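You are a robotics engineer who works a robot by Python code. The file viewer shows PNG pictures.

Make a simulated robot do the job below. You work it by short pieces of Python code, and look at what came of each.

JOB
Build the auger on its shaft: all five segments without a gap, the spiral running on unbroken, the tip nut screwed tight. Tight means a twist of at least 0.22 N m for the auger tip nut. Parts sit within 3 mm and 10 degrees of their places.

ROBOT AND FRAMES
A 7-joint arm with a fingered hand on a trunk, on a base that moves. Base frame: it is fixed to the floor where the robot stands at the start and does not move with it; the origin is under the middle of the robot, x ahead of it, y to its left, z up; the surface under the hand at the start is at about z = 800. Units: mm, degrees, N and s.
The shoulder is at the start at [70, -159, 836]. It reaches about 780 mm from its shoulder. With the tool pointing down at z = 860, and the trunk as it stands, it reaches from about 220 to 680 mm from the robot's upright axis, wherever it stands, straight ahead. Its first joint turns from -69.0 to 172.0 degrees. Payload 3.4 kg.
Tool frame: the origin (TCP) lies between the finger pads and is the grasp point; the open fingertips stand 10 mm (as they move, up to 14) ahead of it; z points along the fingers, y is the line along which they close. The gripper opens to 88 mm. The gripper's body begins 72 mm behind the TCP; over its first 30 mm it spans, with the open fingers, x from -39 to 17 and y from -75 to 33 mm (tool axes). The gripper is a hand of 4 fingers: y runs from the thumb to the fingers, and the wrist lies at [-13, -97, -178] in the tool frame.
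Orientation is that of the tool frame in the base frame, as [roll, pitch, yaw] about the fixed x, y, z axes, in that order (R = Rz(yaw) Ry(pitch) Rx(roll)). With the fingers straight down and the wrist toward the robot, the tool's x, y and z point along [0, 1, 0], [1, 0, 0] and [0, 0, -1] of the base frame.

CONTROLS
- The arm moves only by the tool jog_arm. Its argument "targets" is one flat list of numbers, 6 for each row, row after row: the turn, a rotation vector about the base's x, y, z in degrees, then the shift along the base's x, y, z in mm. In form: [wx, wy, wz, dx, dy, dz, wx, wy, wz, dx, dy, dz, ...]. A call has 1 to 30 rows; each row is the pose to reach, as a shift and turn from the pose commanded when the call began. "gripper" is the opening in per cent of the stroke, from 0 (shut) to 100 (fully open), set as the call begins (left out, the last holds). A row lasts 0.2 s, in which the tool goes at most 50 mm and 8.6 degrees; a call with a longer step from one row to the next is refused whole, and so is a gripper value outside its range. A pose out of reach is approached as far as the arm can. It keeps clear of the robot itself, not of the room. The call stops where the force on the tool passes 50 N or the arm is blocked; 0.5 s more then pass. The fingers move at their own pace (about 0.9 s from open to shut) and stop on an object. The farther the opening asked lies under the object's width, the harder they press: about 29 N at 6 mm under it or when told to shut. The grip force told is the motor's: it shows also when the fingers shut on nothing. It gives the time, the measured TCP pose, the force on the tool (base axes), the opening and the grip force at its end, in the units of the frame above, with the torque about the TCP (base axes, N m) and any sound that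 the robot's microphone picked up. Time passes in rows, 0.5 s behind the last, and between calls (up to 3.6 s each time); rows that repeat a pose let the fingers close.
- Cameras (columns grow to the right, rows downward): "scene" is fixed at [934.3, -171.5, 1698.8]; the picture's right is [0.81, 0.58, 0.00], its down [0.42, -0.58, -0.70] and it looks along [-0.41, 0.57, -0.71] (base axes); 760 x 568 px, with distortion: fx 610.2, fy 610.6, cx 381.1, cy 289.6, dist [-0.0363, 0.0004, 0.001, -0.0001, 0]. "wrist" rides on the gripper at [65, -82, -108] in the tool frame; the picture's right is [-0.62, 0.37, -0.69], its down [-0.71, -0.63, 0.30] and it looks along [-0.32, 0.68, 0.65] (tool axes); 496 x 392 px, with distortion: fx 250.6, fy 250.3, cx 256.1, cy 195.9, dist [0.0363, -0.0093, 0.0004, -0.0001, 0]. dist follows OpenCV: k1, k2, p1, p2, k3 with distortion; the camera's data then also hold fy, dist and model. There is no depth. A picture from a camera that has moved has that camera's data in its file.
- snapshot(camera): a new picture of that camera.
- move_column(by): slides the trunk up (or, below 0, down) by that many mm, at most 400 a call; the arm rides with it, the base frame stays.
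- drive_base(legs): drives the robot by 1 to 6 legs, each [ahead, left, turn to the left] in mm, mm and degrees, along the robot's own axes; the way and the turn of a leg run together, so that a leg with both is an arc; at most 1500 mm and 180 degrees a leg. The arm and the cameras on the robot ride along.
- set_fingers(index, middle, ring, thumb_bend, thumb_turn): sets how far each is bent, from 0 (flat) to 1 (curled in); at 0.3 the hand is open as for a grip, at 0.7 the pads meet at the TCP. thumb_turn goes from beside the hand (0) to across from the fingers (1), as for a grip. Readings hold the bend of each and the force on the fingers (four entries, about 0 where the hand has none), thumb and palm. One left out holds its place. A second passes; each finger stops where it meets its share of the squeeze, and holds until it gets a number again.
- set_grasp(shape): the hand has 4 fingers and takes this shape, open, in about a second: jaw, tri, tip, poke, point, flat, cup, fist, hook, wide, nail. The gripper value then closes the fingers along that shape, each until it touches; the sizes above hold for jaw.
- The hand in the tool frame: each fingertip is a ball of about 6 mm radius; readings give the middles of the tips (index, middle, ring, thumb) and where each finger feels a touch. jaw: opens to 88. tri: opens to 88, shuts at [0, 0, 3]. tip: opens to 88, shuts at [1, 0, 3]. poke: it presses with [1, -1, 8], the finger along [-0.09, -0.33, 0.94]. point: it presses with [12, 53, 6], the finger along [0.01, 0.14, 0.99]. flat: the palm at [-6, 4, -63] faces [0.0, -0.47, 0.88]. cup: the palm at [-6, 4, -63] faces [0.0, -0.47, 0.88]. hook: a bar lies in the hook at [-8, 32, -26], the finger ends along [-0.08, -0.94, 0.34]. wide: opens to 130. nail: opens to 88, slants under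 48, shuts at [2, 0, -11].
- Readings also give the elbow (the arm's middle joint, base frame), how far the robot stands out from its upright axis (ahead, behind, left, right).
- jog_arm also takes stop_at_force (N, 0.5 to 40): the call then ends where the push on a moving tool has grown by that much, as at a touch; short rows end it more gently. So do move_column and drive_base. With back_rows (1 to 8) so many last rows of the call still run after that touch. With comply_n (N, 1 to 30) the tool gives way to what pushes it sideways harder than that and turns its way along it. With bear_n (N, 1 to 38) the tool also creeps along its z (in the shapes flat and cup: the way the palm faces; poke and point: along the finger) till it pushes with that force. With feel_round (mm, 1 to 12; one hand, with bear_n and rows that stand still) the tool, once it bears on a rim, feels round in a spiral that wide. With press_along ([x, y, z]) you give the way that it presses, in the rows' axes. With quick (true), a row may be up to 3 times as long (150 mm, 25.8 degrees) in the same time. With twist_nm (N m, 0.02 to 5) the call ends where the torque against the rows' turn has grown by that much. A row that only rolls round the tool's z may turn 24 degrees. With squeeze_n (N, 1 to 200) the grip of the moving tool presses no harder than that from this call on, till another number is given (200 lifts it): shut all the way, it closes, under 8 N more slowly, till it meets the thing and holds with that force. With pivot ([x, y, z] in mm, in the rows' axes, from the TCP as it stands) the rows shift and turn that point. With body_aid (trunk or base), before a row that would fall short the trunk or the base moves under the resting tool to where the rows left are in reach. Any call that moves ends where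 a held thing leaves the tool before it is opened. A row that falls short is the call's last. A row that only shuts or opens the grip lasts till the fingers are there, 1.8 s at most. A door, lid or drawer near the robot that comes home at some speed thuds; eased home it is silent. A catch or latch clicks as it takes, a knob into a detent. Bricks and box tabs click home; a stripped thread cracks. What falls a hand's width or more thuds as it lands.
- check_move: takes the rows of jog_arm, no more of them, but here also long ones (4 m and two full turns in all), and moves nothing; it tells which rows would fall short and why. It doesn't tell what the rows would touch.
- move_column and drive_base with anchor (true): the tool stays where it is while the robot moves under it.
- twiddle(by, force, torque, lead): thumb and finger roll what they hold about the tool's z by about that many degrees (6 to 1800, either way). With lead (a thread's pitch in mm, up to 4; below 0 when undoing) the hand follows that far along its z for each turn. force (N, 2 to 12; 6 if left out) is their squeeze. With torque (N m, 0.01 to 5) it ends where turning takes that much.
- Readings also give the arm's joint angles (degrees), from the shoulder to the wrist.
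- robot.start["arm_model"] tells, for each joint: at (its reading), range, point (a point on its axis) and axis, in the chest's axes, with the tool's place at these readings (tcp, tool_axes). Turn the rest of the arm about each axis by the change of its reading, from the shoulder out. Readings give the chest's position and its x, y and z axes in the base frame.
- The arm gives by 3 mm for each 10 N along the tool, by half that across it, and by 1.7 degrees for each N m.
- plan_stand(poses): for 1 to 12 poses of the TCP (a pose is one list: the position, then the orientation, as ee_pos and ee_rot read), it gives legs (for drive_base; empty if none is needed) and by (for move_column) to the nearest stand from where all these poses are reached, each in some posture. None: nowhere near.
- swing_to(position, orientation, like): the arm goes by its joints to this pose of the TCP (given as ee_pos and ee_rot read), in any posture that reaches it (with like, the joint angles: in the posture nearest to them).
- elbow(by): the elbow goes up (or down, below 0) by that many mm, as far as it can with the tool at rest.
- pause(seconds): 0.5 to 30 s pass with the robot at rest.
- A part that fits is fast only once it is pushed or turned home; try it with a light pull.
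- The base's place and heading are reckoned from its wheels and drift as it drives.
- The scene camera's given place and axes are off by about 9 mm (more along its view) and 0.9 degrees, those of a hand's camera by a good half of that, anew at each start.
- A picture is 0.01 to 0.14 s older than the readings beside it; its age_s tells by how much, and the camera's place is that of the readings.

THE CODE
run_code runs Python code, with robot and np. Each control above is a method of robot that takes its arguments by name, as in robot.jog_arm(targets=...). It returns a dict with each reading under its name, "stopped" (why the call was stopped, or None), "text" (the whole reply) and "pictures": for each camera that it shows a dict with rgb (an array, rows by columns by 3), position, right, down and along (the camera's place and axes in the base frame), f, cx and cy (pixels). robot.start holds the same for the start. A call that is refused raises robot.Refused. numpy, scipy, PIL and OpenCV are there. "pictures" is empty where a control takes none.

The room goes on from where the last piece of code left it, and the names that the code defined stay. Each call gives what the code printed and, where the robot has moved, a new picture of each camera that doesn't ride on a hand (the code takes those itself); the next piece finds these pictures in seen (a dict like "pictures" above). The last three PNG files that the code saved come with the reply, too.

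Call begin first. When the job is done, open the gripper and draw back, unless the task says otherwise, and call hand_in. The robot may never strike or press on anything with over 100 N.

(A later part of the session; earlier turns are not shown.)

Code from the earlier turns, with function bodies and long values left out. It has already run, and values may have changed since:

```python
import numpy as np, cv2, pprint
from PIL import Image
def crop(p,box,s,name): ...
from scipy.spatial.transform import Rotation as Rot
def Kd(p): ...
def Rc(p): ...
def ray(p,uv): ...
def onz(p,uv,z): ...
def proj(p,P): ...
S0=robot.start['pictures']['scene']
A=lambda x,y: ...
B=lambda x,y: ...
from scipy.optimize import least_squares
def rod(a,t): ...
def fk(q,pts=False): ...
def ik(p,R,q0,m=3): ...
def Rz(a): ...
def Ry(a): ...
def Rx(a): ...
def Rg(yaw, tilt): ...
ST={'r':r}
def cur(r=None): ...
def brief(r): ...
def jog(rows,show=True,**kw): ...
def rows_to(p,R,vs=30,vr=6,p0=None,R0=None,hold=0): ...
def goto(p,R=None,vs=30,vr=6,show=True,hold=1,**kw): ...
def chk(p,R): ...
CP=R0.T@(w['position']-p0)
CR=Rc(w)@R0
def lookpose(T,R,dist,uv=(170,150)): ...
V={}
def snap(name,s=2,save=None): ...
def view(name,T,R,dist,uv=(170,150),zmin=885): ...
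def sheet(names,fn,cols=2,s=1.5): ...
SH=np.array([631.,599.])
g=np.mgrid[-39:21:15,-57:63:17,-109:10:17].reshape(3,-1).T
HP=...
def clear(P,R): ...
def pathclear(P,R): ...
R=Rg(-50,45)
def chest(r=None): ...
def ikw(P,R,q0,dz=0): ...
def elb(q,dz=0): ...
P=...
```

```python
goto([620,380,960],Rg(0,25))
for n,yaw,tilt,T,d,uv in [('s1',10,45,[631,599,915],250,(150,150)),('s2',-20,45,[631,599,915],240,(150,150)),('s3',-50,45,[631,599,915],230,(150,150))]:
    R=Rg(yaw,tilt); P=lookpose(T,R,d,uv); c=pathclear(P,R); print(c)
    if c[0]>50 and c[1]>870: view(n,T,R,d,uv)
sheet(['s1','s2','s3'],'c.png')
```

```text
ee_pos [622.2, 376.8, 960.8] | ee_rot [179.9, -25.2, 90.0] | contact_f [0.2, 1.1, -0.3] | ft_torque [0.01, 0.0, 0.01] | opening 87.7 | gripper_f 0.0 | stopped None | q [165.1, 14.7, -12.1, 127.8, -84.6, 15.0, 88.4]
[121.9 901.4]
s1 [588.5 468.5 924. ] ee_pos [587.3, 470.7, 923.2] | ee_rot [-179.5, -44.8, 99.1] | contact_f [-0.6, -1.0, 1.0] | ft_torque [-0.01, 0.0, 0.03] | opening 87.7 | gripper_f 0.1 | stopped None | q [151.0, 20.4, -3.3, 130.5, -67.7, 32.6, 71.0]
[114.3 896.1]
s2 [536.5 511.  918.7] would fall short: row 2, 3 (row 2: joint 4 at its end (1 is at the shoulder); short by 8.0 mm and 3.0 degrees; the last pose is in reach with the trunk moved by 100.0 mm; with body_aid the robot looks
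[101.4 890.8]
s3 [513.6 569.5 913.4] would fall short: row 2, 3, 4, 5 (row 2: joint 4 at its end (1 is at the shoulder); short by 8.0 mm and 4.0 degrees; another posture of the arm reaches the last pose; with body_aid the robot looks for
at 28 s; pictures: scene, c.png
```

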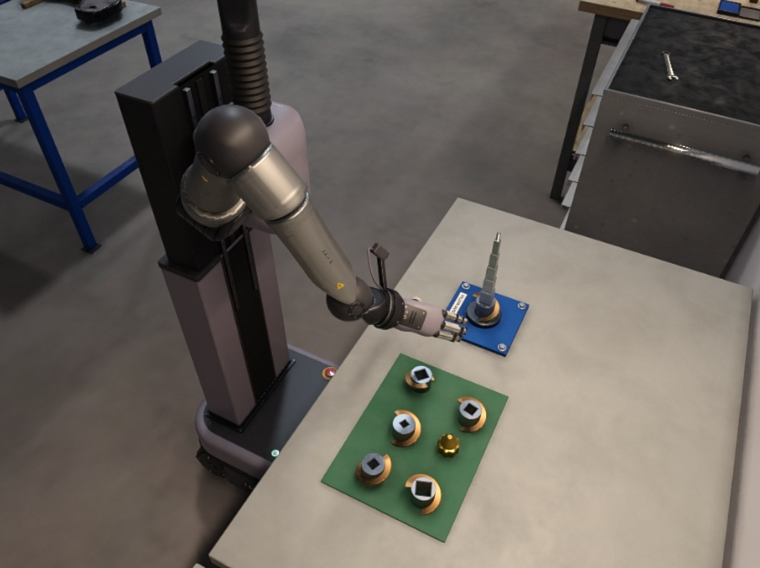

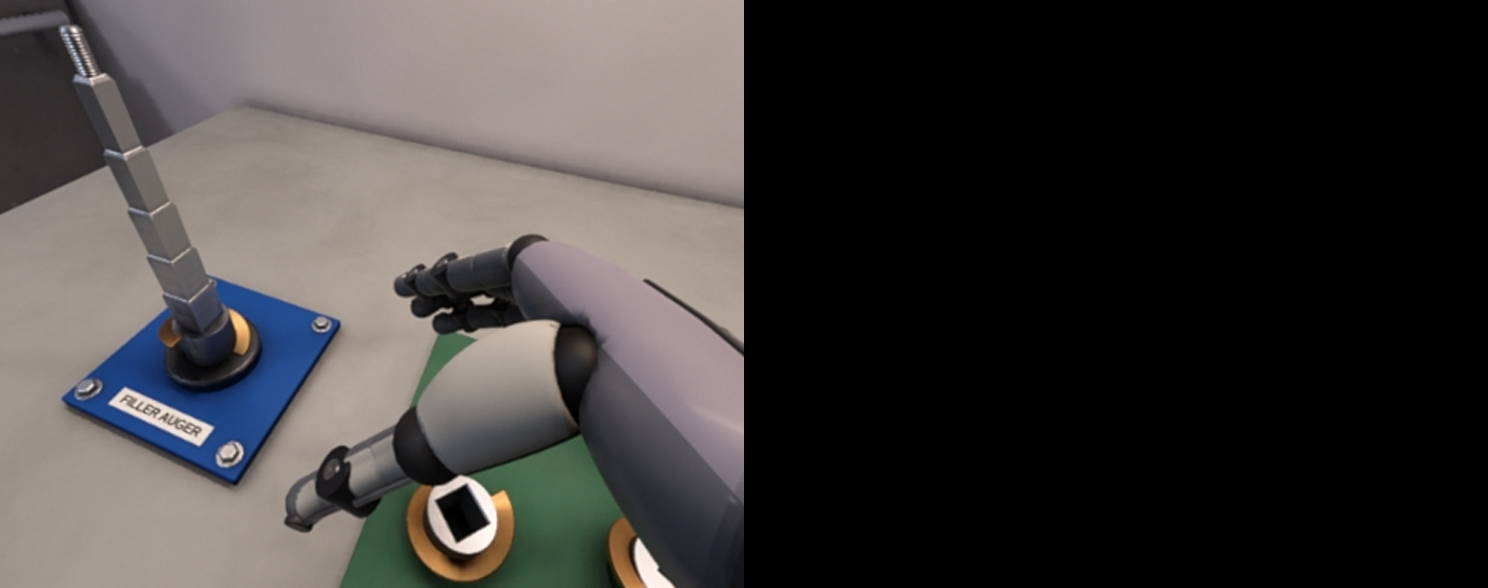

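```python
def px(x,y,s,ox=0,oy=0): return np.array([(x-ox)/s-.5,(y-oy)/s-.5])
obs={}
def add(v,s,ox,oy,**k):
    for n,(x,y) in k.items(): obs[(v,n)]=px(x,y,s,ox,oy)
add('m0',2,0,0,C=(233,143),E=(213,365),D=(325,497),A=(433,390),N=(323,259),c1=(186,8),c2=(510,385),c3=(290,641))
add('m1',1.5,0,0,A=(265,203),D=(121,314),N=(117,23),c2=(359,221),c3=(90,486))
add('m2',1.5,744,0,C=(954,124),E=(937,328),A=(1122,337),D=(1035,442),N=(1033,227),c1=(910,2),c3=(1000,568))
add('m3',1.5,0,588,C=(51,757),E=(223,907),A=(327,805),D=(341,913),N=(201,786),c2=(347,765),c3=(380,986))
add('m4',1.5,744,588,A=(1014,759),D=(1087,847),E=(1011,908),B=(901,1072),N=(914,824),c2=(985,696),c3=(1136,877))
add('s1',1.5,0,0,B=(463,514))
init=dict(A=[737,214,832],B=[618,391,832],C=[724,378,832],D=[650,203,832],E=[649,291,832],N=[726,307,840],c1=[759,459,802],c2=[801,174,802],c3=[592,143,802])
for n,v in V.items(): print(n,v['R'].T@(v['position']-v['tcp']), np.degrees(Rot.from_matrix((Rc(v)@v['R']).T@CR).as_rotvec()))
CP0=np.mean([v['R'].T@(v['position']-v['tcp']) for v in V.values()],0)
CR0=Rot.from_matrix([Rc(v)@v['R'] for v in V.values()]).mean().as_matrix()
def rv(x): return Rot.from_rotvec(np.radians(x)).as_matrix()
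def cam(v,he,dp=np.zeros(6),src='tcp'):
    if src=='tcp': R=v['R']; t=v['tcp']
    else: R=Rc(v).T@CR0; t=v['position']-R@CP0
    R=rv(dp[3:])@R; t=t+dp[:3]
    M=rv(he[3:6])@CR0@R.T
    c={k:v[k] for k in('f','fy','cx','cy','dist','rgb')}; c.update(position=t+R@(CP0+he[:3]),right=M[0],down=M[1],along=M[2]); return c
names=list(init)
for src in('tcp','cam'):
    def res(x):
        cs={n:cam(V[n],x[:6],src=src) for n in V}
        return np.concatenate([proj(cs[v],x[6:].reshape(-1,3)[names.index(n)])[0]-u for (v,n),u in obs.items()]+[x[:3]/8,x[3:6]/1.])
    s=least_squares(res,np.r_[np.zeros(6),np.ravel([init[n] for n in names])]); print(src,s.x[:6],np.sqrt(np.mean(s.fun**2)))
    print(dict(zip(names,s.x[6:].reshape(-1,3).round(1).tolist())))
print(s.fun[:-6].reshape(-1,2).T)
```

```text
m0 [  63.8  -82.1 -109.1] [ 0.2  0.3 -0.1]
m1 [  66.5  -82.4 -109.9] [-0.1  0.1 -0.1]
m2 [  63.9  -82.9 -108.6] [ 0.2  0.  -0.1]
m3 [  63.8  -80.  -107.4] [ 0.1  0.1 -0.1]
m4 [  65.9  -79.2 -108.4] [ 0.1  0.  -0.1]
s1 [  63.5  -82.7 -110.1] [0.1 0.1 0. ]
tcp [ 1.4  0.8  2.6  0.2  0.3 -0.7] 0.4986193538218583
{'A': [722.9, 234.9, 811.7], 'B': [597.6, 418.0, 809.5], 'C': [709.3, 407.0, 809.7], 'D': [632.9, 222.6, 810.9], 'E': [631.4, 313.8, 812.2], 'N': [709.2, 333.5, 820.6], 'c1': [744.3, 492.7, 777.8], 'c2': [789.1, 195.0, 780.7], 'c3': [572.1, 159.6, 776.4]}
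cam [ 0.4  2.6 -0.1 -0.2  0.3  0.3] 0.4726267666518664
{'A': [723.1, 236.4, 818.6], 'B': [598.4, 413.5, 819.7], 'C': [705.2, 403.5, 819.2], 'D': [635.1, 222.7, 818.4], 'E': [632.0, 311.8, 819.3], 'N': [707.7, 332.6, 827.7], 'c1': [741.6, 492.5, 779.4], 'c2': [788.7, 198.2, 787.8], 'c3': [576.6, 159.7, 784.9]}
[[-0.7 -0.2 -0.4 -0.5 -0.8  0.1 -0.5 -0.4 -0.1  0.6 -0.7 -0.5  0.4  0.2
   0.6  0.7 -0.5  0.  -0.1 -0.4 -0.1  0.4  1.1  0.8  0.7  0.6  0.6 -0.6
  -0.  -0.1 -0.  -0.2 -0.3 -0.1  0.1]
 [ 0.4 -0.4 -0.4 -1.  -0.4  0.5  0.  -0.3  0.3 -0.4  0.8  0.3 -0.4  0.3
   0.3 -0.1  0.5 -0.1 -0.4  0.5 -0.6 -0.1  0.3 -0.1 -1.  -0.5 -0.2  0.7
   0.7  1.1  0.  -0.4 -0.3  0.4  0. ]]
at 28 s; pictures: none, as the robot has not moved
```

```python
vn=list(V)
def res(x):
    he=x[:6]; dp=x[6:6+6*len(vn)].reshape(-1,6); P=x[6+6*len(vn):].reshape(-1,3)
    cs={n:cam(V[n],he,dp[i]) for i,n in enumerate(vn)}
    return np.concatenate([(proj(cs[v],P[names.index(n)])[0]-u)/0.4 for (v,n),u in obs.items()]+[he[:3]/4,he[3:6]/.5,(dp/[1,1,1,.2,.2,.2]).ravel(),(P[:5,2]-P[:5,2].mean())/.05,(P[6:,2]-P[6:,2].mean())/.05])
s=least_squares(res,np.r_[np.zeros(6+6*len(vn)),np.ravel([init[n] for n in names])])
HE=s.x[:6]; DP=dict(zip(vn,s.x[6:6+6*len(vn)].reshape(-1,6))); PP=dict(zip(names,s.x[6+6*len(vn):].reshape(-1,3)))
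print(HE,PP,DP,np.sqrt(np.mean(s.fun**2)))
CS={n:cam(V[n],HE,DP[n]) for n in vn}
def rect(c,C,half=36,k=5):
    n=int(2*half*k); a=(np.arange(n)+.5)/k-half
    X,Y=np.meshgrid(a,-a); P=np.c_[X.ravel()+C[0],Y.ravel()+C[1],np.full(X.size,C[2])]
    uv=proj(c,P).reshape(n,n,2).astype(np.float32)
    im=cv2.remap(c['rgb'],uv[...,0],uv[...,1],cv2.INTER_CUBIC)
    for t in range(-30,31,10):
        q=int((t+half)*k); cv2.line(im,(q,0),(q,6),(255,255,0)); cv2.line(im,(0,q),(6,q),(255,255,0))
    return im
ims=[rect(CS[v],PP[n]) for n,v in [('A','m1'),('B','m4'),('C','m2'),('D','m1'),('E','m2'),('A','m3'),('B','s1'),('C','m0'),('D','m0'),('E','m0')]]
Image.fromarray(np.vstack([np.hstack(ims[:5]),np.hstack(ims[5:])])).save('a.png')
crop(V['s1'],(20,0,240,340),4,'b.png')
```

```text
[ 3.2  2.3  2.4  0.4  0.1 -0.1] {'A': array([722.8, 235.4, 813.4]), 'B': array([598.1, 417.7, 813.4]), 'C': array([707.1, 405. , 813.4]), 'D': array([633.7, 222.7, 813.4]), 'E': array([631.6, 313. , 813.4]), 'N': array([709. , 333. , 820.6]), 'c1': array([741.4, 489.2, 780.4]), 'c2': array([789.6, 195.4, 780.4]), 'c3': array([573.9, 159.9, 780.4])} {'m0': array([ 0.1,  0.7, -0.4,  0. ,  0.1, -0.1]), 'm1': array([ 0.2,  0.5, -0.5, -0.1,  0. , -0. ]), 'm2': array([-0.5, -0.9,  0. , -0. ,  0. , -0. ]), 'm3': array([-0.1, -1. ,  0.3, -0.1, -0. ,  0. ]), 'm4': array([ 0.5,  0.4,  0.7, -0. , -0. ,  0.1]), 's1': array([-0.2,  0.3, -0.1,  0. ,  0. , -0. ])} 0.5387211155800915
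at 28 s; pictures: a.png, b.png
```

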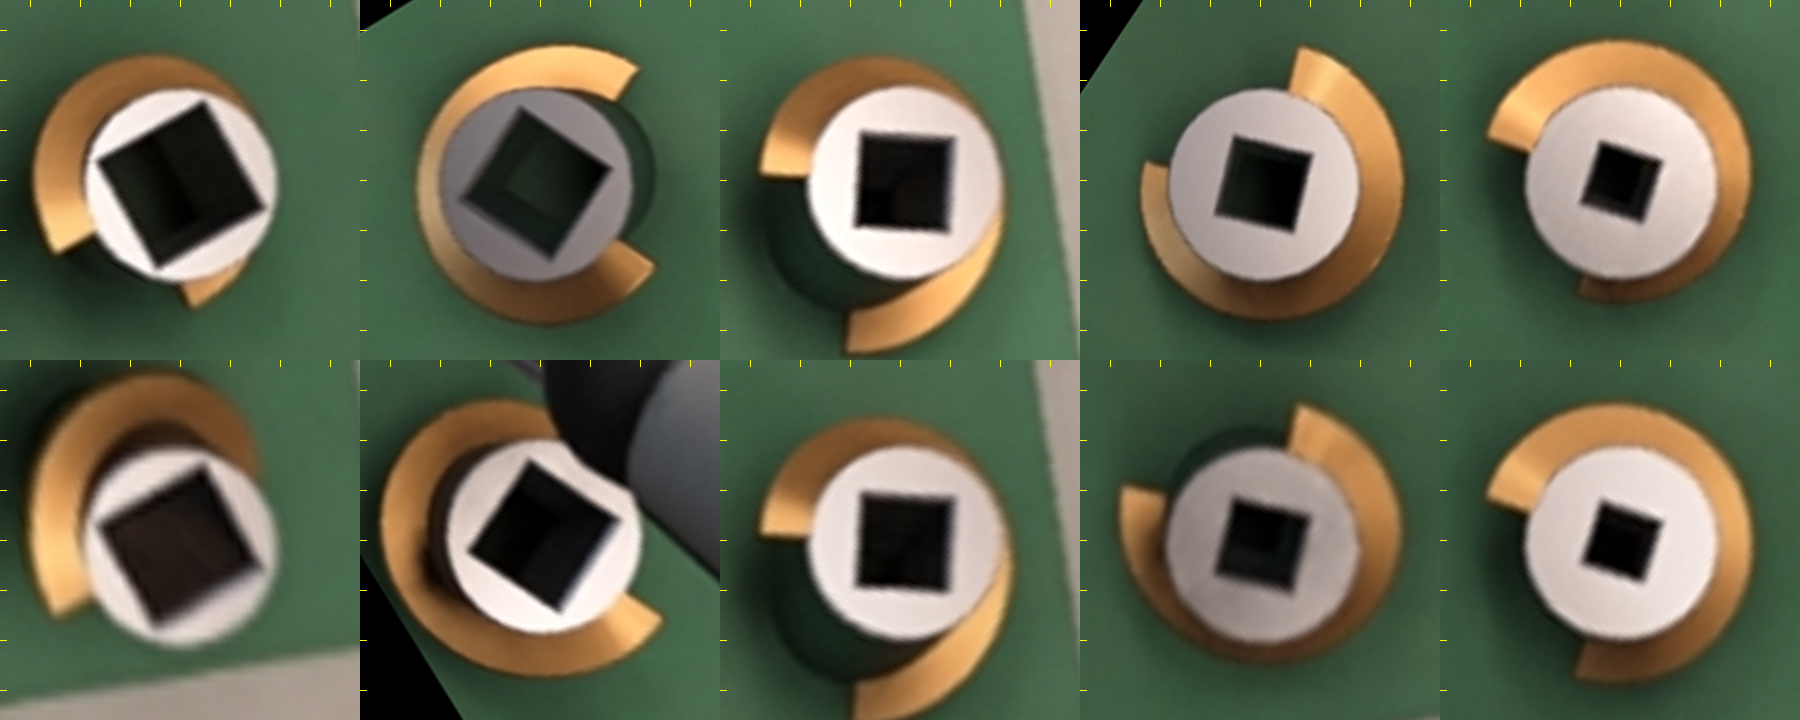

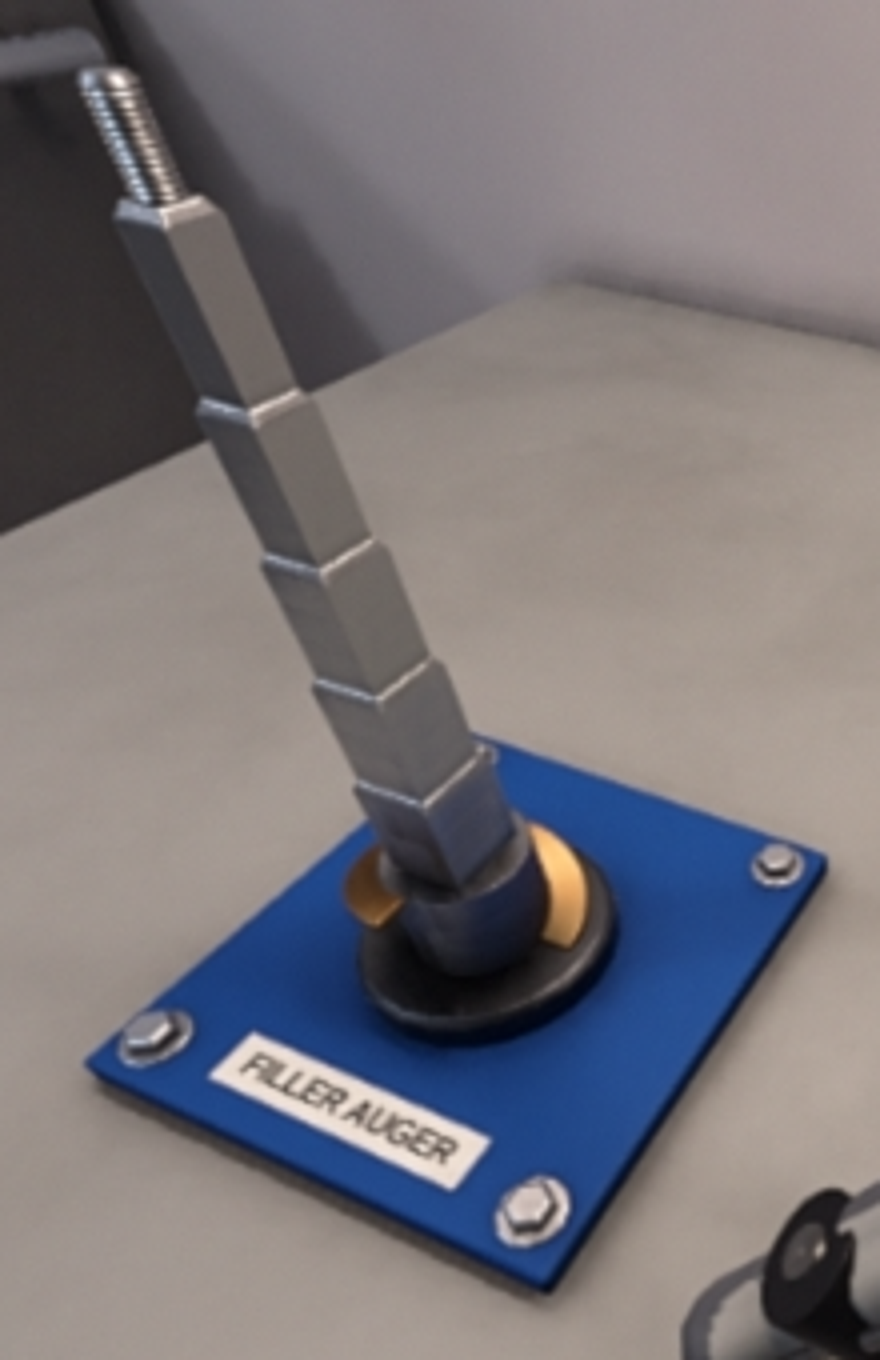

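```python
r=robot.set_grasp(shape='tip'); ST['r']=r; print(r['opening'],r['fingertips'],r['bend'])
for gq in (70,55,44):
    r=jog([[0]*6]*4,gripper=gq,show=False); print(gq,r['opening'],r['fingertips'],r['bend'],r['ee_pos'])
x=snap('t44'); crop(x,(0,0,496,392),2,'a.png')
p=robot.snapshot(camera='scene')['pictures']['scene']; crop(p,(340,230,520,380),6,'b.png')
del V['t44']
```

```text
83.1 [[0.0, 49.5, 2.1], [-8.0, -3.0, -34.7], [-21.9, -5.7, -42.2], [0.2, -50.3, 0.9]] [0.31, 0.9, 0.92, 0.33, 0.97]
70 62.2 [[-0.2, 36.2, 4.1], [-8.0, -3.1, -40.8], [-20.9, -6.0, -46.4], [0.0, -38.3, 2.1]] [0.42, 0.93, 0.95, 0.42, 0.99] [587.3, 470.6, 923.3]
55 47.0 [[1.4, 28.5, 3.5], [-6.5, -2.4, -40.8], [-20.9, -6.0, -46.4], [-0.4, -30.6, 2.0]] [0.47, 0.93, 0.95, 0.51, 1.0] [587.3, 470.6, 923.3]
44 37.9 [[-0.5, 25.4, 2.2], [-7.2, -3.0, -40.1], [-20.9, -6.0, -46.4], [0.1, -26.6, 3.1]] [0.52, 0.93, 0.95, 0.53, 1.0] [587.3, 470.6, 923.3]
at 33 s; pictures: scene, a.png, b.png
```

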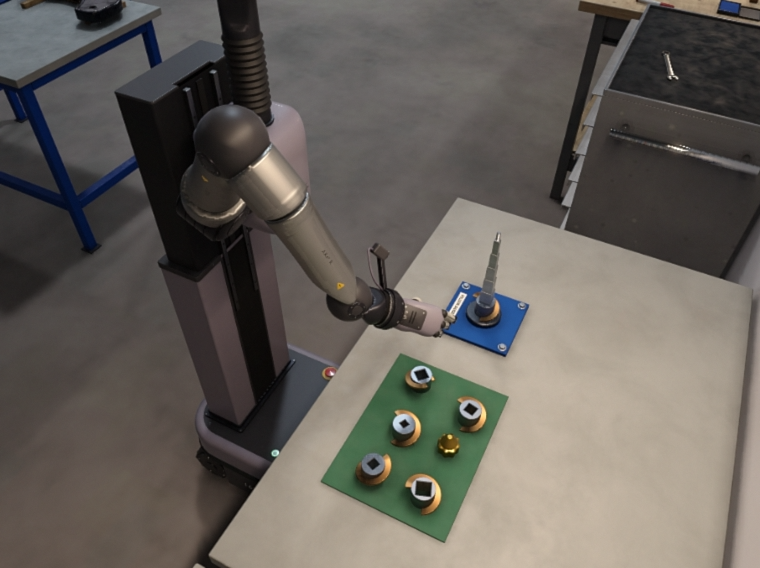

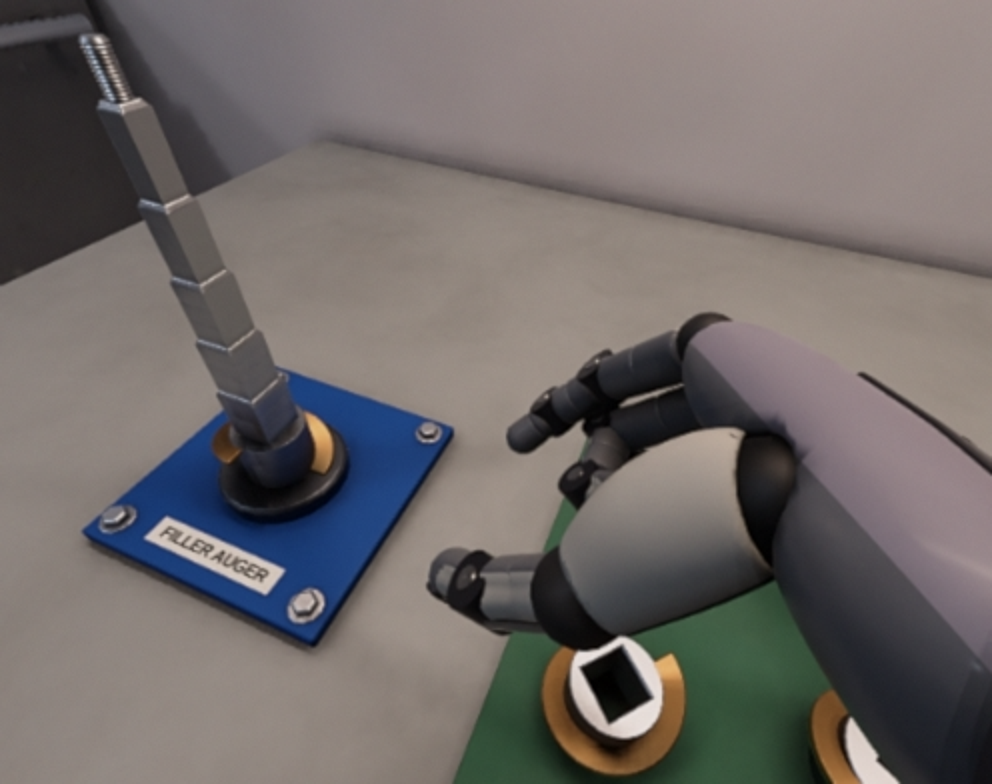

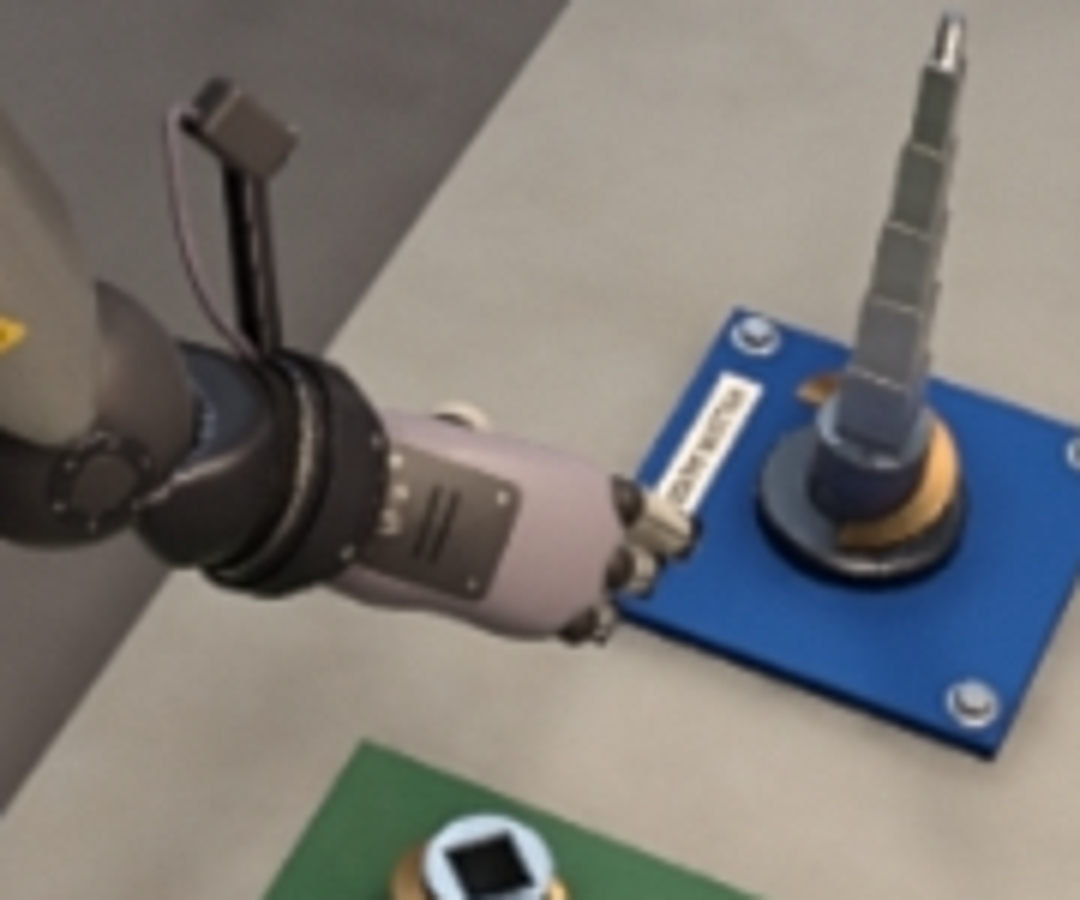

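```python
def toolcam(v,he=None):
    he=HE if he is None else he
    M=rv(he[3:6])@CR0
    c={k:v[k] for k in('f','fy','cx','cy','dist','rgb')}; c.update(position=CP0+he[:3],right=M[0],down=M[1],along=M[2]); return c
tc=toolcam(x); T44=x
print('tips px',proj(tc,x['tips'])*2)
for uv,xx in [((603,447),-8),((578,484),-8),((545,407),1),((595,370),3),((465,578),0),((524,436),0),((445,575),0)]:
    d=ray(tc,[px(*uv,2)])[0]; print(uv,tc['position']+d*(xx-tc['position'][0])/d[0])
# shaft: intersect scene and wrist rays after aligning the scene camera on the mat points
sp=dict(B=A(557,172),C=A(803,346),E=A(470,418),D=A(315,618),A=A(567,743),c1=A(993,283),c2=A(673,1012),c3=A(55,708),N=A(700,485))
def scam(e):
    M=rv(e[3:])@Rc(S0); c=dict(S0); c.update(position=S0['position']+e[:3],right=M[0],down=M[1],along=M[2]); return c
s=least_squares(lambda e:np.r_[np.concatenate([(proj(scam(e),PP[n])[0]-u)/.4 for n,u in sp.items()]),e[:3]/12,e[3:]/1],np.zeros(6)); SC=scam(s.x); print(s.x,s.fun)
def tri(cs,uvs):
    M=np.zeros((3,3));b=np.zeros(3)
    for c,u in zip(cs,uvs):
        d=ray(c,[u])[0];Q=np.eye(3)-np.outer(d,d);M+=Q;b+=Q@c['position']
    return np.linalg.solve(M,b)
W=lambda x,y:(20+x/4-.5,y/4-.5)
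for a,b in [(B(552,90),W(107,76)),(B(105,755),W(548,1280)),(B(300,430),W(87,1062)),(B(598,940),W(826,857))]:
    P=tri([SC,CS['s1']],[a,b]); print(P,proj(SC,P)-a,proj(CS['s1'],P)-b)
```

```text
tips px [[529.7 436.4]
 [632.6 495.5]
 [684.8 538.9]
 [456.5 576. ]]
(603, 447) [ -8.   19.7 -23.7]
(578, 484) [ -8.    6.6 -19. ]
(545, 407) [ 1.  38.2  0.2]
(595, 370) [  3.   45.6 -20.2]
(465, 578) [  0.  -27.   -0.2]
(524, 436) [ 0.  26.7  5.6]
(445, 575) [  0.  -25.5   9.4]
[-0.2  7.7  6.6 -0.3  0.5  0.6] [ 1.4 -0.9 -0.4 -0.5  0.2  0.5  0.1 -0.1  0.6 -0.8 -0.5  0.8 -0.   0.1
 -0.5  0.9 -0.8 -0.2 -0.   0.6  0.5 -0.3  0.5  0.6]
[ 608.5  631.7 1007.2] [[-0.1 -0.6]] [[2.1 1.5]]
[547.2 546.  788.6] [[ 0.8 -0.5]] [[0.6 2. ]]
[524.5 688.4 792. ] [[ 0.1 -0.4]] [[0.8 0.6]]
[691.8 570.1 788. ] [[ 0.6 -0.7]] [[0.7 1.1]]
at 33 s; pictures: none, as the robot has not moved
```

```python
SH=np.array([608.,631.])
need={'pA':([723,235,807],52),'pB':([598,418,807],5),'pC':([707,405,807],-145),'pD':([634,223,807],-80),'pE':([632,313,807],6),
 'lo-57':([608,631,855],-57),'hi-57':([608,631,1050],-57),'lo48':([608,631,885],48),'hi48':([608,631,1050],48)}
c0,C0=chest()
for du,dv,dz in [(0,0,0),(-60,0,0),(0,-80,0),(-30,-60,0),(-30,-60,-100),(0,-100,-100),(-60,0,-150)]:
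    c=c0+C0@[du,dv,dz]; print('---',du,dv,dz)
    for k,(P,yaw) in need.items():
        q,e=ik(C0.T@(np.array(P)-c),C0.T@Rg(yaw,47),np.array([105,35,40,90,0,10,0.]))
        print('  ',k,q.round(),round(e,1),(C0@fk(q,True)[2][3]+c).round())
```

```text
--- 0 0 0
   pA [ 78.  37.  28.  11.  26. -94. -63.] 37.2 [ 471.  211. 1013.]
   pB [107.  74.  37. 120. -23.   8. -18.] 0.0 [ 365.   84. 1090.]
   pC [ 82.  -3.  54.  32.  84. 112.  24.] 0.0 [ 488.  413. 1030.]
   pD [124.  55.   9. 127.  19.  77.  25.] 0.0 [ 414.  132. 1154.]
   pE [106.  84.  41. 103. -15. -17. -32.] 0.0 [ 324.   65. 1078.]
   lo-57 [105.  -2.  55. 105.  52.  92.  18.] 0.0 [ 490.  405. 1141.]
   hi-57 [134.   5.  67. 108.  77.  89.   1.] 0.0 [ 434.  364. 1270.]
   lo48 [102.  31.  56.  88.  -8. -28. -25.] 0.0 [ 493.  250. 1123.]
   hi48 [125.  30.  54.  89.  -5. -39.  -9.] 0.0 [ 460.  246. 1217.]
--- -60 0 0
   pA [ 80.  34.  28.  11.  27. -86. -61.] 71.6 [ 418.  212. 1020.]
   pB [ 97.  66.  49. 107. -19.   2. -16.] 0.0 [ 342.   99. 1084.]
   pC [ 79. -12.  40.  11.  92. 103.  10.] 32.3 [ 411.  435. 1011.]
   pD [118.  50.  19. 115.  26.  71.  20.] 0.0 [ 376.  142. 1147.]
   pE [ 96.  72.  51.  90.  -4. -20. -36.] 0.0 [ 318.   82. 1078.]
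   lo-57 [102.  -1.  55.  93.  50.  85.   9.] 0.0 [ 434.  392. 1129.]
   hi-57 [127.   5.  66.  96.  71.  86.  -8.] 0.0 [ 394.  359. 1245.]
   lo48 [ 98.  22.  57.  66.  -3. -40. -28.] 0.0 [ 444.  283. 1106.]
   hi48 [118.  22.  55.  67.  -2. -50. -12.] 0.0 [ 422.  280. 1196.]
--- 0 -80 0
   pA [ 76.  31.  44.  11.  13. -93. -58.] 8.2 [ 495.  164. 1006.]
   pB [105.  57.  37. 123. -20.  24.  -9.] 0.0 [ 442.   56. 1105.]
   pC [ 78. -20.  40.  13.  97. 112.  19.] 13.1 [ 463.  402. 1010.]
   pD [116.  37.  20. 129.  33.  85.  36.] 0.0 [ 480.  127. 1160.]
   pE [103.  76.  43. 113. -20.  -1. -22.] 0.0 [ 370.    1. 1083.]
   lo-57 [ 98. -14.  61.  88.  53.  95.  12.] 0.0 [ 485.  384. 1109.]
   hi-57 [126.  -8.  74.  91.  75.  96.  -3.] 0.0 [ 451.  353. 1237.]
   lo48 [101.  18.  58.  82.  -7. -23. -19.] 0.0 [ 517.  233. 1120.]
   hi48 [123.  18.  57.  83.  -3. -34.  -4.] 0.0 [ 484.  228. 1220.]
--- -30 -60 0
   pA [ 78.  31.  37.  11.  19. -90. -59.] 32.8 [ 462.  176. 1012.]
   pB [103.  58.  41. 117. -21.  17.  -9.] 0.0 [ 406.   67. 1100.]
   pC [ 78. -17.  45.  11.  90. 109.  16.] 26.4 [ 436.  408. 1010.]
   pD [115.  44.  23. 123.  30.  82.  27.] 0.0 [ 436.  116. 1148.]
   pE [ 97.  74.  50. 105. -14.  -7. -27.] 0.0 [ 349.   22. 1079.]
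   lo-57 [ 99. -10.  60.  87.  52.  91.   9.] 0.0 [ 460.  382. 1112.]
   hi-57 [125.  -5.  71.  90.  73.  92.  -6.] 0.0 [ 427.  352. 1235.]
   lo48 [ 99.  18.  58.  74.  -5. -30. -22.] 0.0 [ 485.  250. 1113.]
   hi48 [120.  17.  56.  74.  -3. -40.  -7.] 0.0 [ 458.  246. 1208.]
--- -30 -60 -100
   pA [ 89.  32.  35.  11.  18. -98. -51.] 19.8 [470. 173. 956.]
   pB [135.  54.  22. 125.  -5.  12.  -9.] 0.0 [ 382.   72. 1090.]
   pC [ 94. -20.  13.  20. 126. 112.  11.] 14.2 [447. 409. 975.]
   pD [140.  43.  16. 132.  43.  77.  19.] 0.0 [ 391.  110. 1129.]
   pE [145.  68.  11. 113. -14. -10. -13.] 0.0 [ 334.   25. 1060.]
   lo-57 [114.  -7.  65.  92.  64.  91.   3.] 0.0 [ 447.  368. 1086.]
   hi-57 [132.  -4.  78.  81.  77.  96. -20.] 0.0 [ 406.  345. 1165.]
   lo48 [113.  18.  57.  77.  -4. -35. -13.] 0.0 [ 471.  244. 1075.]
   hi48 [128.  14.  57.  64.  -1. -52.   0.] 0.0 [ 437.  261. 1145.]
--- 0 -100 -100
   pA [ 97.  42.  49.  40.  -1. -85. -48.] 0.0 [490.  97. 994.]
   pB [134.  50.  26. 133.  -2.  22.  -9.] 0.0 [ 430.   54. 1098.]
   pC [101. -20.  25.  34. 123. 112.  23.] 14.5 [ 479.  379. 1008.]
   pD [138.  36.  21. 139.  49.  83.  27.] 0.0 [ 441.  104. 1139.]
   pE [150.  65.   6. 123. -12.  -1. -12.] 0.0 [ 368.   -4. 1075.]
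   lo-57 [112. -14.  69.  88.  65.  96.   4.] 0.0 [ 471.  366. 1075.]
   hi-57 [131. -11.  83.  76.  78. 101. -18.] 0.0 [ 431.  343. 1160.]
   lo48 [115.  15.  57.  82.  -4. -27.  -9.] 0.0 [ 504.  225. 1086.]
   hi48 [131.  11.  58.  70.  -1. -45.   4.] 0.0 [ 464.  236. 1157.]
--- -60 0 -150
   pA [ 95.  37.  41.  11.   9. -97. -48.] 58.9 [425. 208. 933.]
   pB [149.  56.  14. 116.  -7.  -5.  -5.] 0.0 [ 311.  113. 1061.]
   pC [ 95. -16.   1.  12. 132. 112.  -2.] 16.9 [420. 440. 929.]
   pD [155.  40.   3. 125.  49.  61.   9.] 0.0 [ 310.  162. 1118.]
   pE [147.  72.  19.  99. -27. -28.  -1.] 0.0 [ 284.   72. 1000.]
   lo-57 [123.   4.  62.  97.  67.  85.  -3.] 0.0 [ 404.  367. 1077.]
   hi-57 [135.   5.  77.  79.  78.  93. -30.] 0.0 [ 366.  354. 1130.]
   lo48 [116.  22.  55.  68.  -2. -48. -14.] 0.0 [ 424.  279. 1039.]
   hi48 [127.  12.  55.  44.   1. -70.  -2.] 0.0 [ 400.  323. 1091.]
at 33 s; pictures: none, as the robot has not moved
```

```python
goto([590,480,940],Rg(10,45))
r=robot.elbow(by=-140); ST['r']=r; brief(r); print(r['elbow'])
def vp(n,P,R):
    c=pathclear(P,R); t=chk(P,R)
    if c[0]<25 or c[1]<835 or 'would fall short' in t: print(n,'skip',c,t[:200]); return
    goto(P,R,show=False,hold=2); r=robot.pause(seconds=0.5); ST['r']=r; print(n,P,c,end=' '); brief(r); snap(n)
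def ahead(yaw): return Rz(yaw)@[0,1,0]
S3=np.array([608,631,0.])
vp('s2',S3-85*ahead(10)+[0,0,960],Rg(10,47))
vp('s3',S3-85*ahead(45)+[0,0,940],Rg(45,47))
vp('s3b',S3-85*ahead(10)+[0,0,900],Rg(10,47))
vp('s4',S3-80*ahead(-25)+[0,0,900],Rg(-25,47))
vp('s5',S3-70*ahead(-57)+[0,0,880],Rg(-57,47))
sheet(['s2','s3','s3b','s4','s5'],'c.png',3,1.3)
```

```text
ee_pos [590.5, 478.4, 940.7] | ee_rot [180.0, -44.9, 100.0] | contact_f [-1.0, -0.4, 0.1] | ft_torque [0.02, -0.03, -0.02] | opening 37.9 | gripper_f 0.0 | stopped None | q [153.3, 19.3, -2.2, 129.9, -69.8, 31.4, 75.4]
ee_pos [590.0, 478.1, 940.8] | ee_rot [179.9, -45.1, 100.4] | contact_f [0.1, 0.2, 0.7] | ft_torque [0.02, -0.03, 0.0] | opening 37.9 | gripper_f 0.0 | stopped None | q [147.7, 54.9, 17.0, 129.9, 24.3, 6.3, -39.1]
[375.0, 124.7, 1211.7]
s2 [622.8 547.3 960. ] [ 86.2 920.3] ee_pos [621.8, 548.1, 957.6] | ee_rot [180.0, -47.0, 99.9] | contact_f [-0.3, -0.7, 0.5] | ft_torque [-0.01, 0.01, 0.02] | opening 37.9 | gripper_f 0.1 | stopped None | q [134.7, 44.0, 34.3, 121.2, 27.7, 10.3, -32.0]
s3 [668.1 570.9 940. ] [ 81.7 916.3] ee_pos [668.7, 569.0, 939.5] | ee_rot [-179.9, -47.0, 135.2] | contact_f [1.0, -0.8, -0.5] | ft_torque [-0.01, 0.02, -0.01] | opening 37.9 | gripper_f 0.0 | stopped None | q [117.4, 27.1, 36.4, 78.4, 18.8, -42.6, -38.9]
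s3b [622.8 547.3 900. ] [ 83.3 876.3] ee_pos [623.0, 547.4, 902.6] | ee_rot [179.6, -47.0, 100.1] | contact_f [-0.3, -0.2, 0.4] | ft_torque [0.01, -0.01, 0.02] | opening 37.9 | gripper_f 0.1 | stopped None | q [117.0, 49.5, 44.4, 119.1, 22.6, 15.2, -38.8]
s4 [574.2 558.5 900. ] [ 79.4 876.3] ee_pos [573.7, 558.7, 898.7] | ee_rot [-179.8, -47.0, 64.8] | contact_f [0.1, 0.0, -0.2] | ft_torque [-0.02, 0.03, 0.03] | opening 37.9 | gripper_f 0.0 | stopped None | q [104.8, 39.4, 59.0, 137.6, 21.9, 75.7, -11.1]
s5 [549.3 592.9 880. ] [ 71.2 856.3] ee_pos [549.9, 592.4, 879.5] | ee_rot [179.9, -46.9, 33.2] | contact_f [0.1, 0.0, -0.6] | ft_torque [-0.05, -0.01, 0.0] | opening 37.9 | gripper_f 0.0 | stopped None | q [97.0, 9.5, 67.7, 123.0, 45.4, 111.1, 16.4]
at 48 s; pictures: scene, c.png
```

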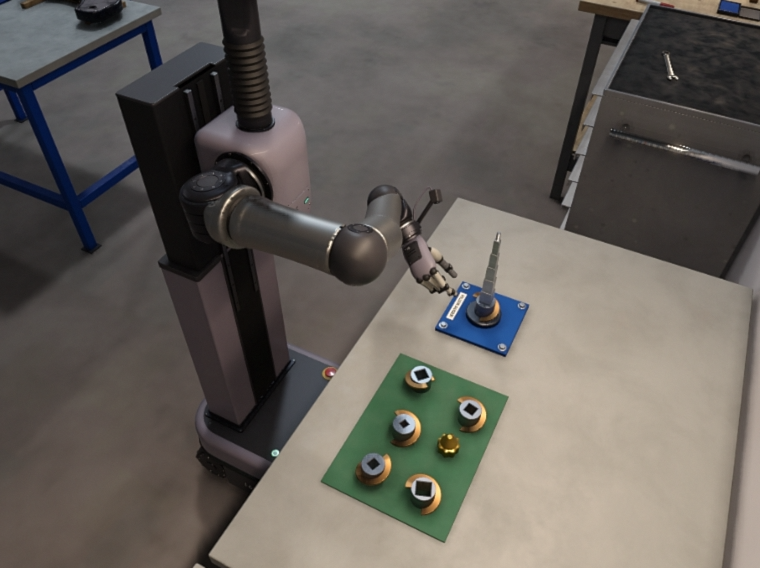

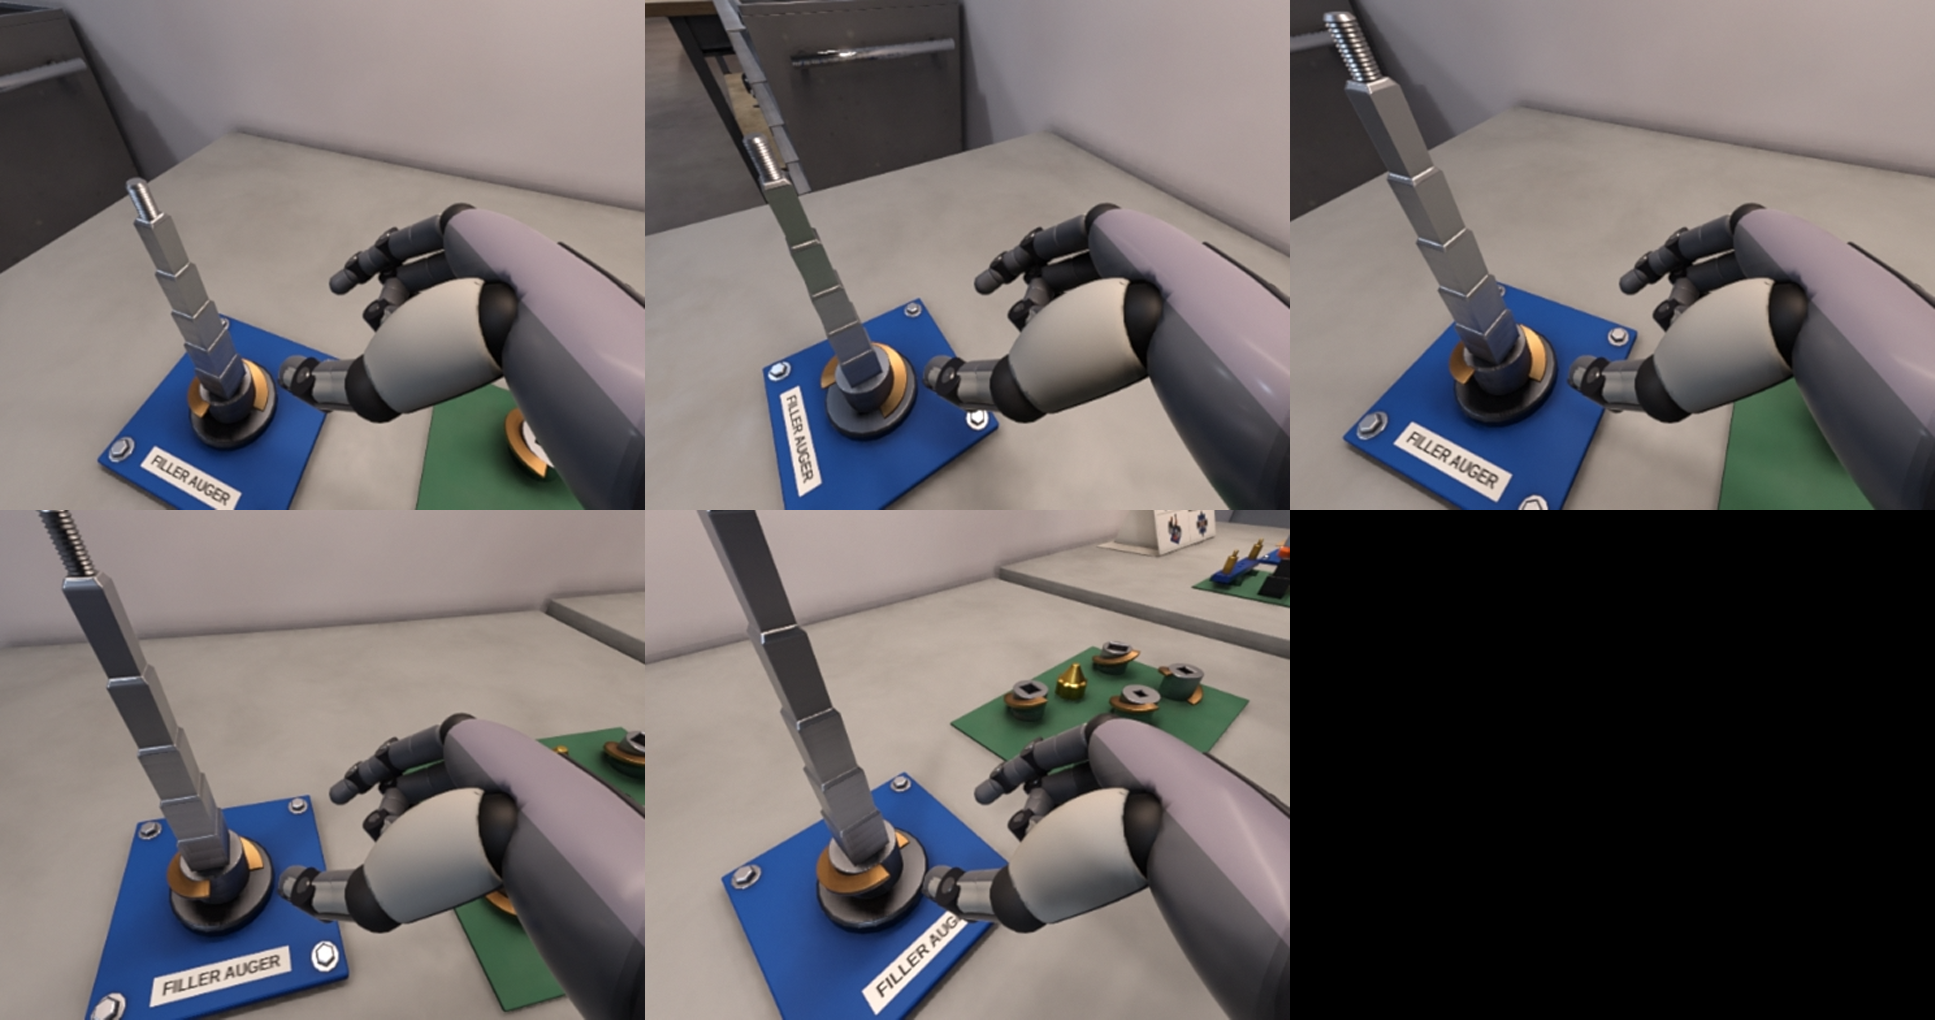

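```python
from scipy.ndimage import map_coordinates, gaussian_filter
def fproj(c,P):
    Q=(P-c['position'])@np.array([c['right'],c['down'],c['along']]).T
    x=Q[:,0]/Q[:,2];y=Q[:,1]/Q[:,2];k1,k2,p1,p2,k3=c['dist'];r2=x*x+y*y;f=1+k1*r2+k2*r2*r2
    return np.c_[c['f']*(x*f+2*p1*x*y+p2*(r2+2*x*x))+c['cx'],c['fy']*(y*f+p1*(r2+2*y*y)+2*p2*x*y)+c['cy']]
def line(a,b,n,m=.12):
    a=np.array(a,float);b=np.array(b,float);t=np.linspace(m,1-m,n)[:,None];P=a+(b-a)*t;return np.c_[P,np.tile((b-a)/np.linalg.norm(b-a),(n,1))]
def arc(r,z0,z1,a0,a1,n):
    a=np.radians(np.linspace(a0,a1,n));z=np.linspace(z0,z1,n)
    T=np.c_[-r*np.sin(a),r*np.cos(a),np.full(n,(z1-z0)/np.radians(a1-a0))];T/=np.linalg.norm(T,axis=1)[:,None]
    return np.c_[r*np.cos(a),r*np.sin(a),z,T]
def rectl(x0,x1,y0,y1,z,n):
    c=[(x0,y0,z),(x1,y0,z),(x1,y1,z),(x0,y1,z)];return np.vstack([line(c[i],c[(i+1)%4],n) for i in range(4)])
def xf(E,R,t): return np.c_[E[:,:3]@R.T+t,E[:,3:]@R.T]
def search(c,E,rng=3,mask=None,thr=6):
    u=fproj(c,E[:,:3]);t=fproj(c,E[:,:3]+.5*E[:,3:])-u;t/=np.linalg.norm(t,axis=1)[:,None]+1e-9;n=np.c_[-t[:,1],t[:,0]]
    s=np.arange(-rng-.5,rng+.51,.25);img=c['rgb'].astype(float);prof=0
    for o in(-1,0,1):
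        q=u[:,None]+n[:,None]*s[None,:,None]+o*t[:,None]
        prof=prof+np.stack([map_coordinates(img[...,k],[q[...,1],q[...,0]],order=1,mode='nearest') for k in range(3)],-1)/3
    g=np.linalg.norm(prof[:,4:]-prof[:,:-4],axis=2);ss=s[2:-2]
    gw=g*np.exp(-.5*(ss/(rng*1.2))**2);i=gw.argmax(1);d=np.zeros(len(u))
    for j in range(len(u)):
        lo=max(0,i[j]-4);hi=min(len(ss),i[j]+5);wv=np.maximum(g[j,lo:hi]-.6*g[j,i[j]],0)+1e-9;d[j]=(wv*ss[lo:hi]).sum()/wv.sum()
    H,Wd=img.shape[:2]
    ok=(g[np.arange(len(u)),i]>thr)&(i>0)&(i<len(ss)-1)&(u[:,0]>4)&(u[:,0]<Wd-5)&(u[:,1]>4)&(u[:,1]<H-5)&(((E[:,:3]-c['position'])@c['along'])>20)
    if mask is not None: ok&=mask[np.clip(u[:,1].astype(int),0,H-1),np.clip(u[:,0].astype(int),0,Wd-1)]==0
    return u+n*d[:,None],n,ok
def mk(*polys):
    m=np.zeros((392,496),np.uint8)
    for p in polys: cv2.fillPoly(m,[(np.array(p)/2).astype(np.int32)],1)
    return cv2.dilate(m,np.ones((5,5),np.uint8))
body=[(690,312),(740,312),(880,375),(992,470),(992,784),(870,784),(770,585),(580,650),(525,620),(522,545),(600,455),(680,420)]
M_jaw=mk(body,[(522,365),(590,335),(700,320),(700,440),(580,447)],[(378,660),(440,592),(540,555),(560,640),(490,690),(395,712)])
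M_tip=mk(body,[(503,425),(585,350),(690,325),(700,440),(560,505),(570,425),(520,456)],[(423,565),(450,545),(545,552),(550,635),(490,635),(428,595)])
MK={n:(M_jaw if n[0]=='m' or n=='s1' else M_tip) for n in V}
def shaft_edges(G,campos,lv=range(5)):
    # G: dict ; local frame origin = top of base hub
    l=Rz(-G['sa'])@(campos-[G['sx'],G['sy'],G['sz']]);out=[]
    for i in lv:
        h=(G['w0']-G['dw']*i)/2;cs=np.array([(h,h),(-h,h),(-h,-h),(h,-h)])
        b=np.arctan2(-l[1],-l[0]);an=(np.arctan2(cs[:,1]-l[1],cs[:,0]-l[0])-b+np.pi)%(2*np.pi)-np.pi
        for k in(an.argmin(),an.argmax()): out.append(line([*cs[k],G['H']*i+5],[*cs[k],G['H']*(i+1)-5],5,0))
    return np.vstack(out)
def plate_edges(G):
    return np.vstack([rectl(G['lx0'],G['lx1'],-G['ly'],G['ly'],G['pz'],7),rectl(-G['ph'],G['ph'],-G['ph'],G['ph'],G['pz'],8)])
def seg_edges(G,b,fl=True):
    out=[arc(G['Rh'],0,0,0,350,36),rectl(-b/2,b/2,-b/2,b/2,0,5)]
    if fl: out+=[arc(G['Rf'],-G['H']*70/270+G['fz'],G['fz']-G['H']*10/270,200,260,6),line([0,-G['Rh']-1,G['fz']],[0,-G['Rf']+1,G['fz']],4)]
    return np.vstack(out)
G=dict(sx=608.2,sy=629.8,sz=820,sa=9.4,w0=23.5,dw=3,H=33,pz=-31,ph=72.5,lx0=-66,lx1=-50,ly=33,Rh=19.3,Rf=29,fz=-1,zt=813.4,b0=24.8,db=3)
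for n,L in zip('ABCDE',(297,55,266,165,251)): G[n+'x'],G[n+'y']=PP[n][:2];G[n+'a']=L
def draw(c,Es,s=3,box=None,col=(0,255,0)):
    im=cv2.resize(c['rgb'],None,fx=s,fy=s,interpolation=cv2.INTER_CUBIC)
    for u in fproj(c,Es[:,:3]):
        if np.abs(u).max()<2000: cv2.circle(im,(int((u[0]+.5)*s),int((u[1]+.5)*s)),1,col,-1)
    return im if box is None else im[box[1]*s:box[3]*s,box[0]*s:box[2]*s]
def allshaft(G,c): return xf(np.vstack([shaft_edges(G,c['position']),plate_edges(G),arc(G['Rh'],0,0,0,350,36)]+[rectl(*(np.array([-1,1,-1,1])*(G['w0']-G['dw']*i)/2),G['H']*(i+1),4) for i in range(5)]),Rz(G['sa']),[G['sx'],G['sy'],G['sz']])
ims=[draw(cam(V[n],HE),allshaft(G,cam(V[n],HE)),3,(0,0,290,392)) for n in('s3b','s4')]
Image.fromarray(np.hstack(ims)).save('a.png')
```

```text
at 48 s; pictures: a.png
```

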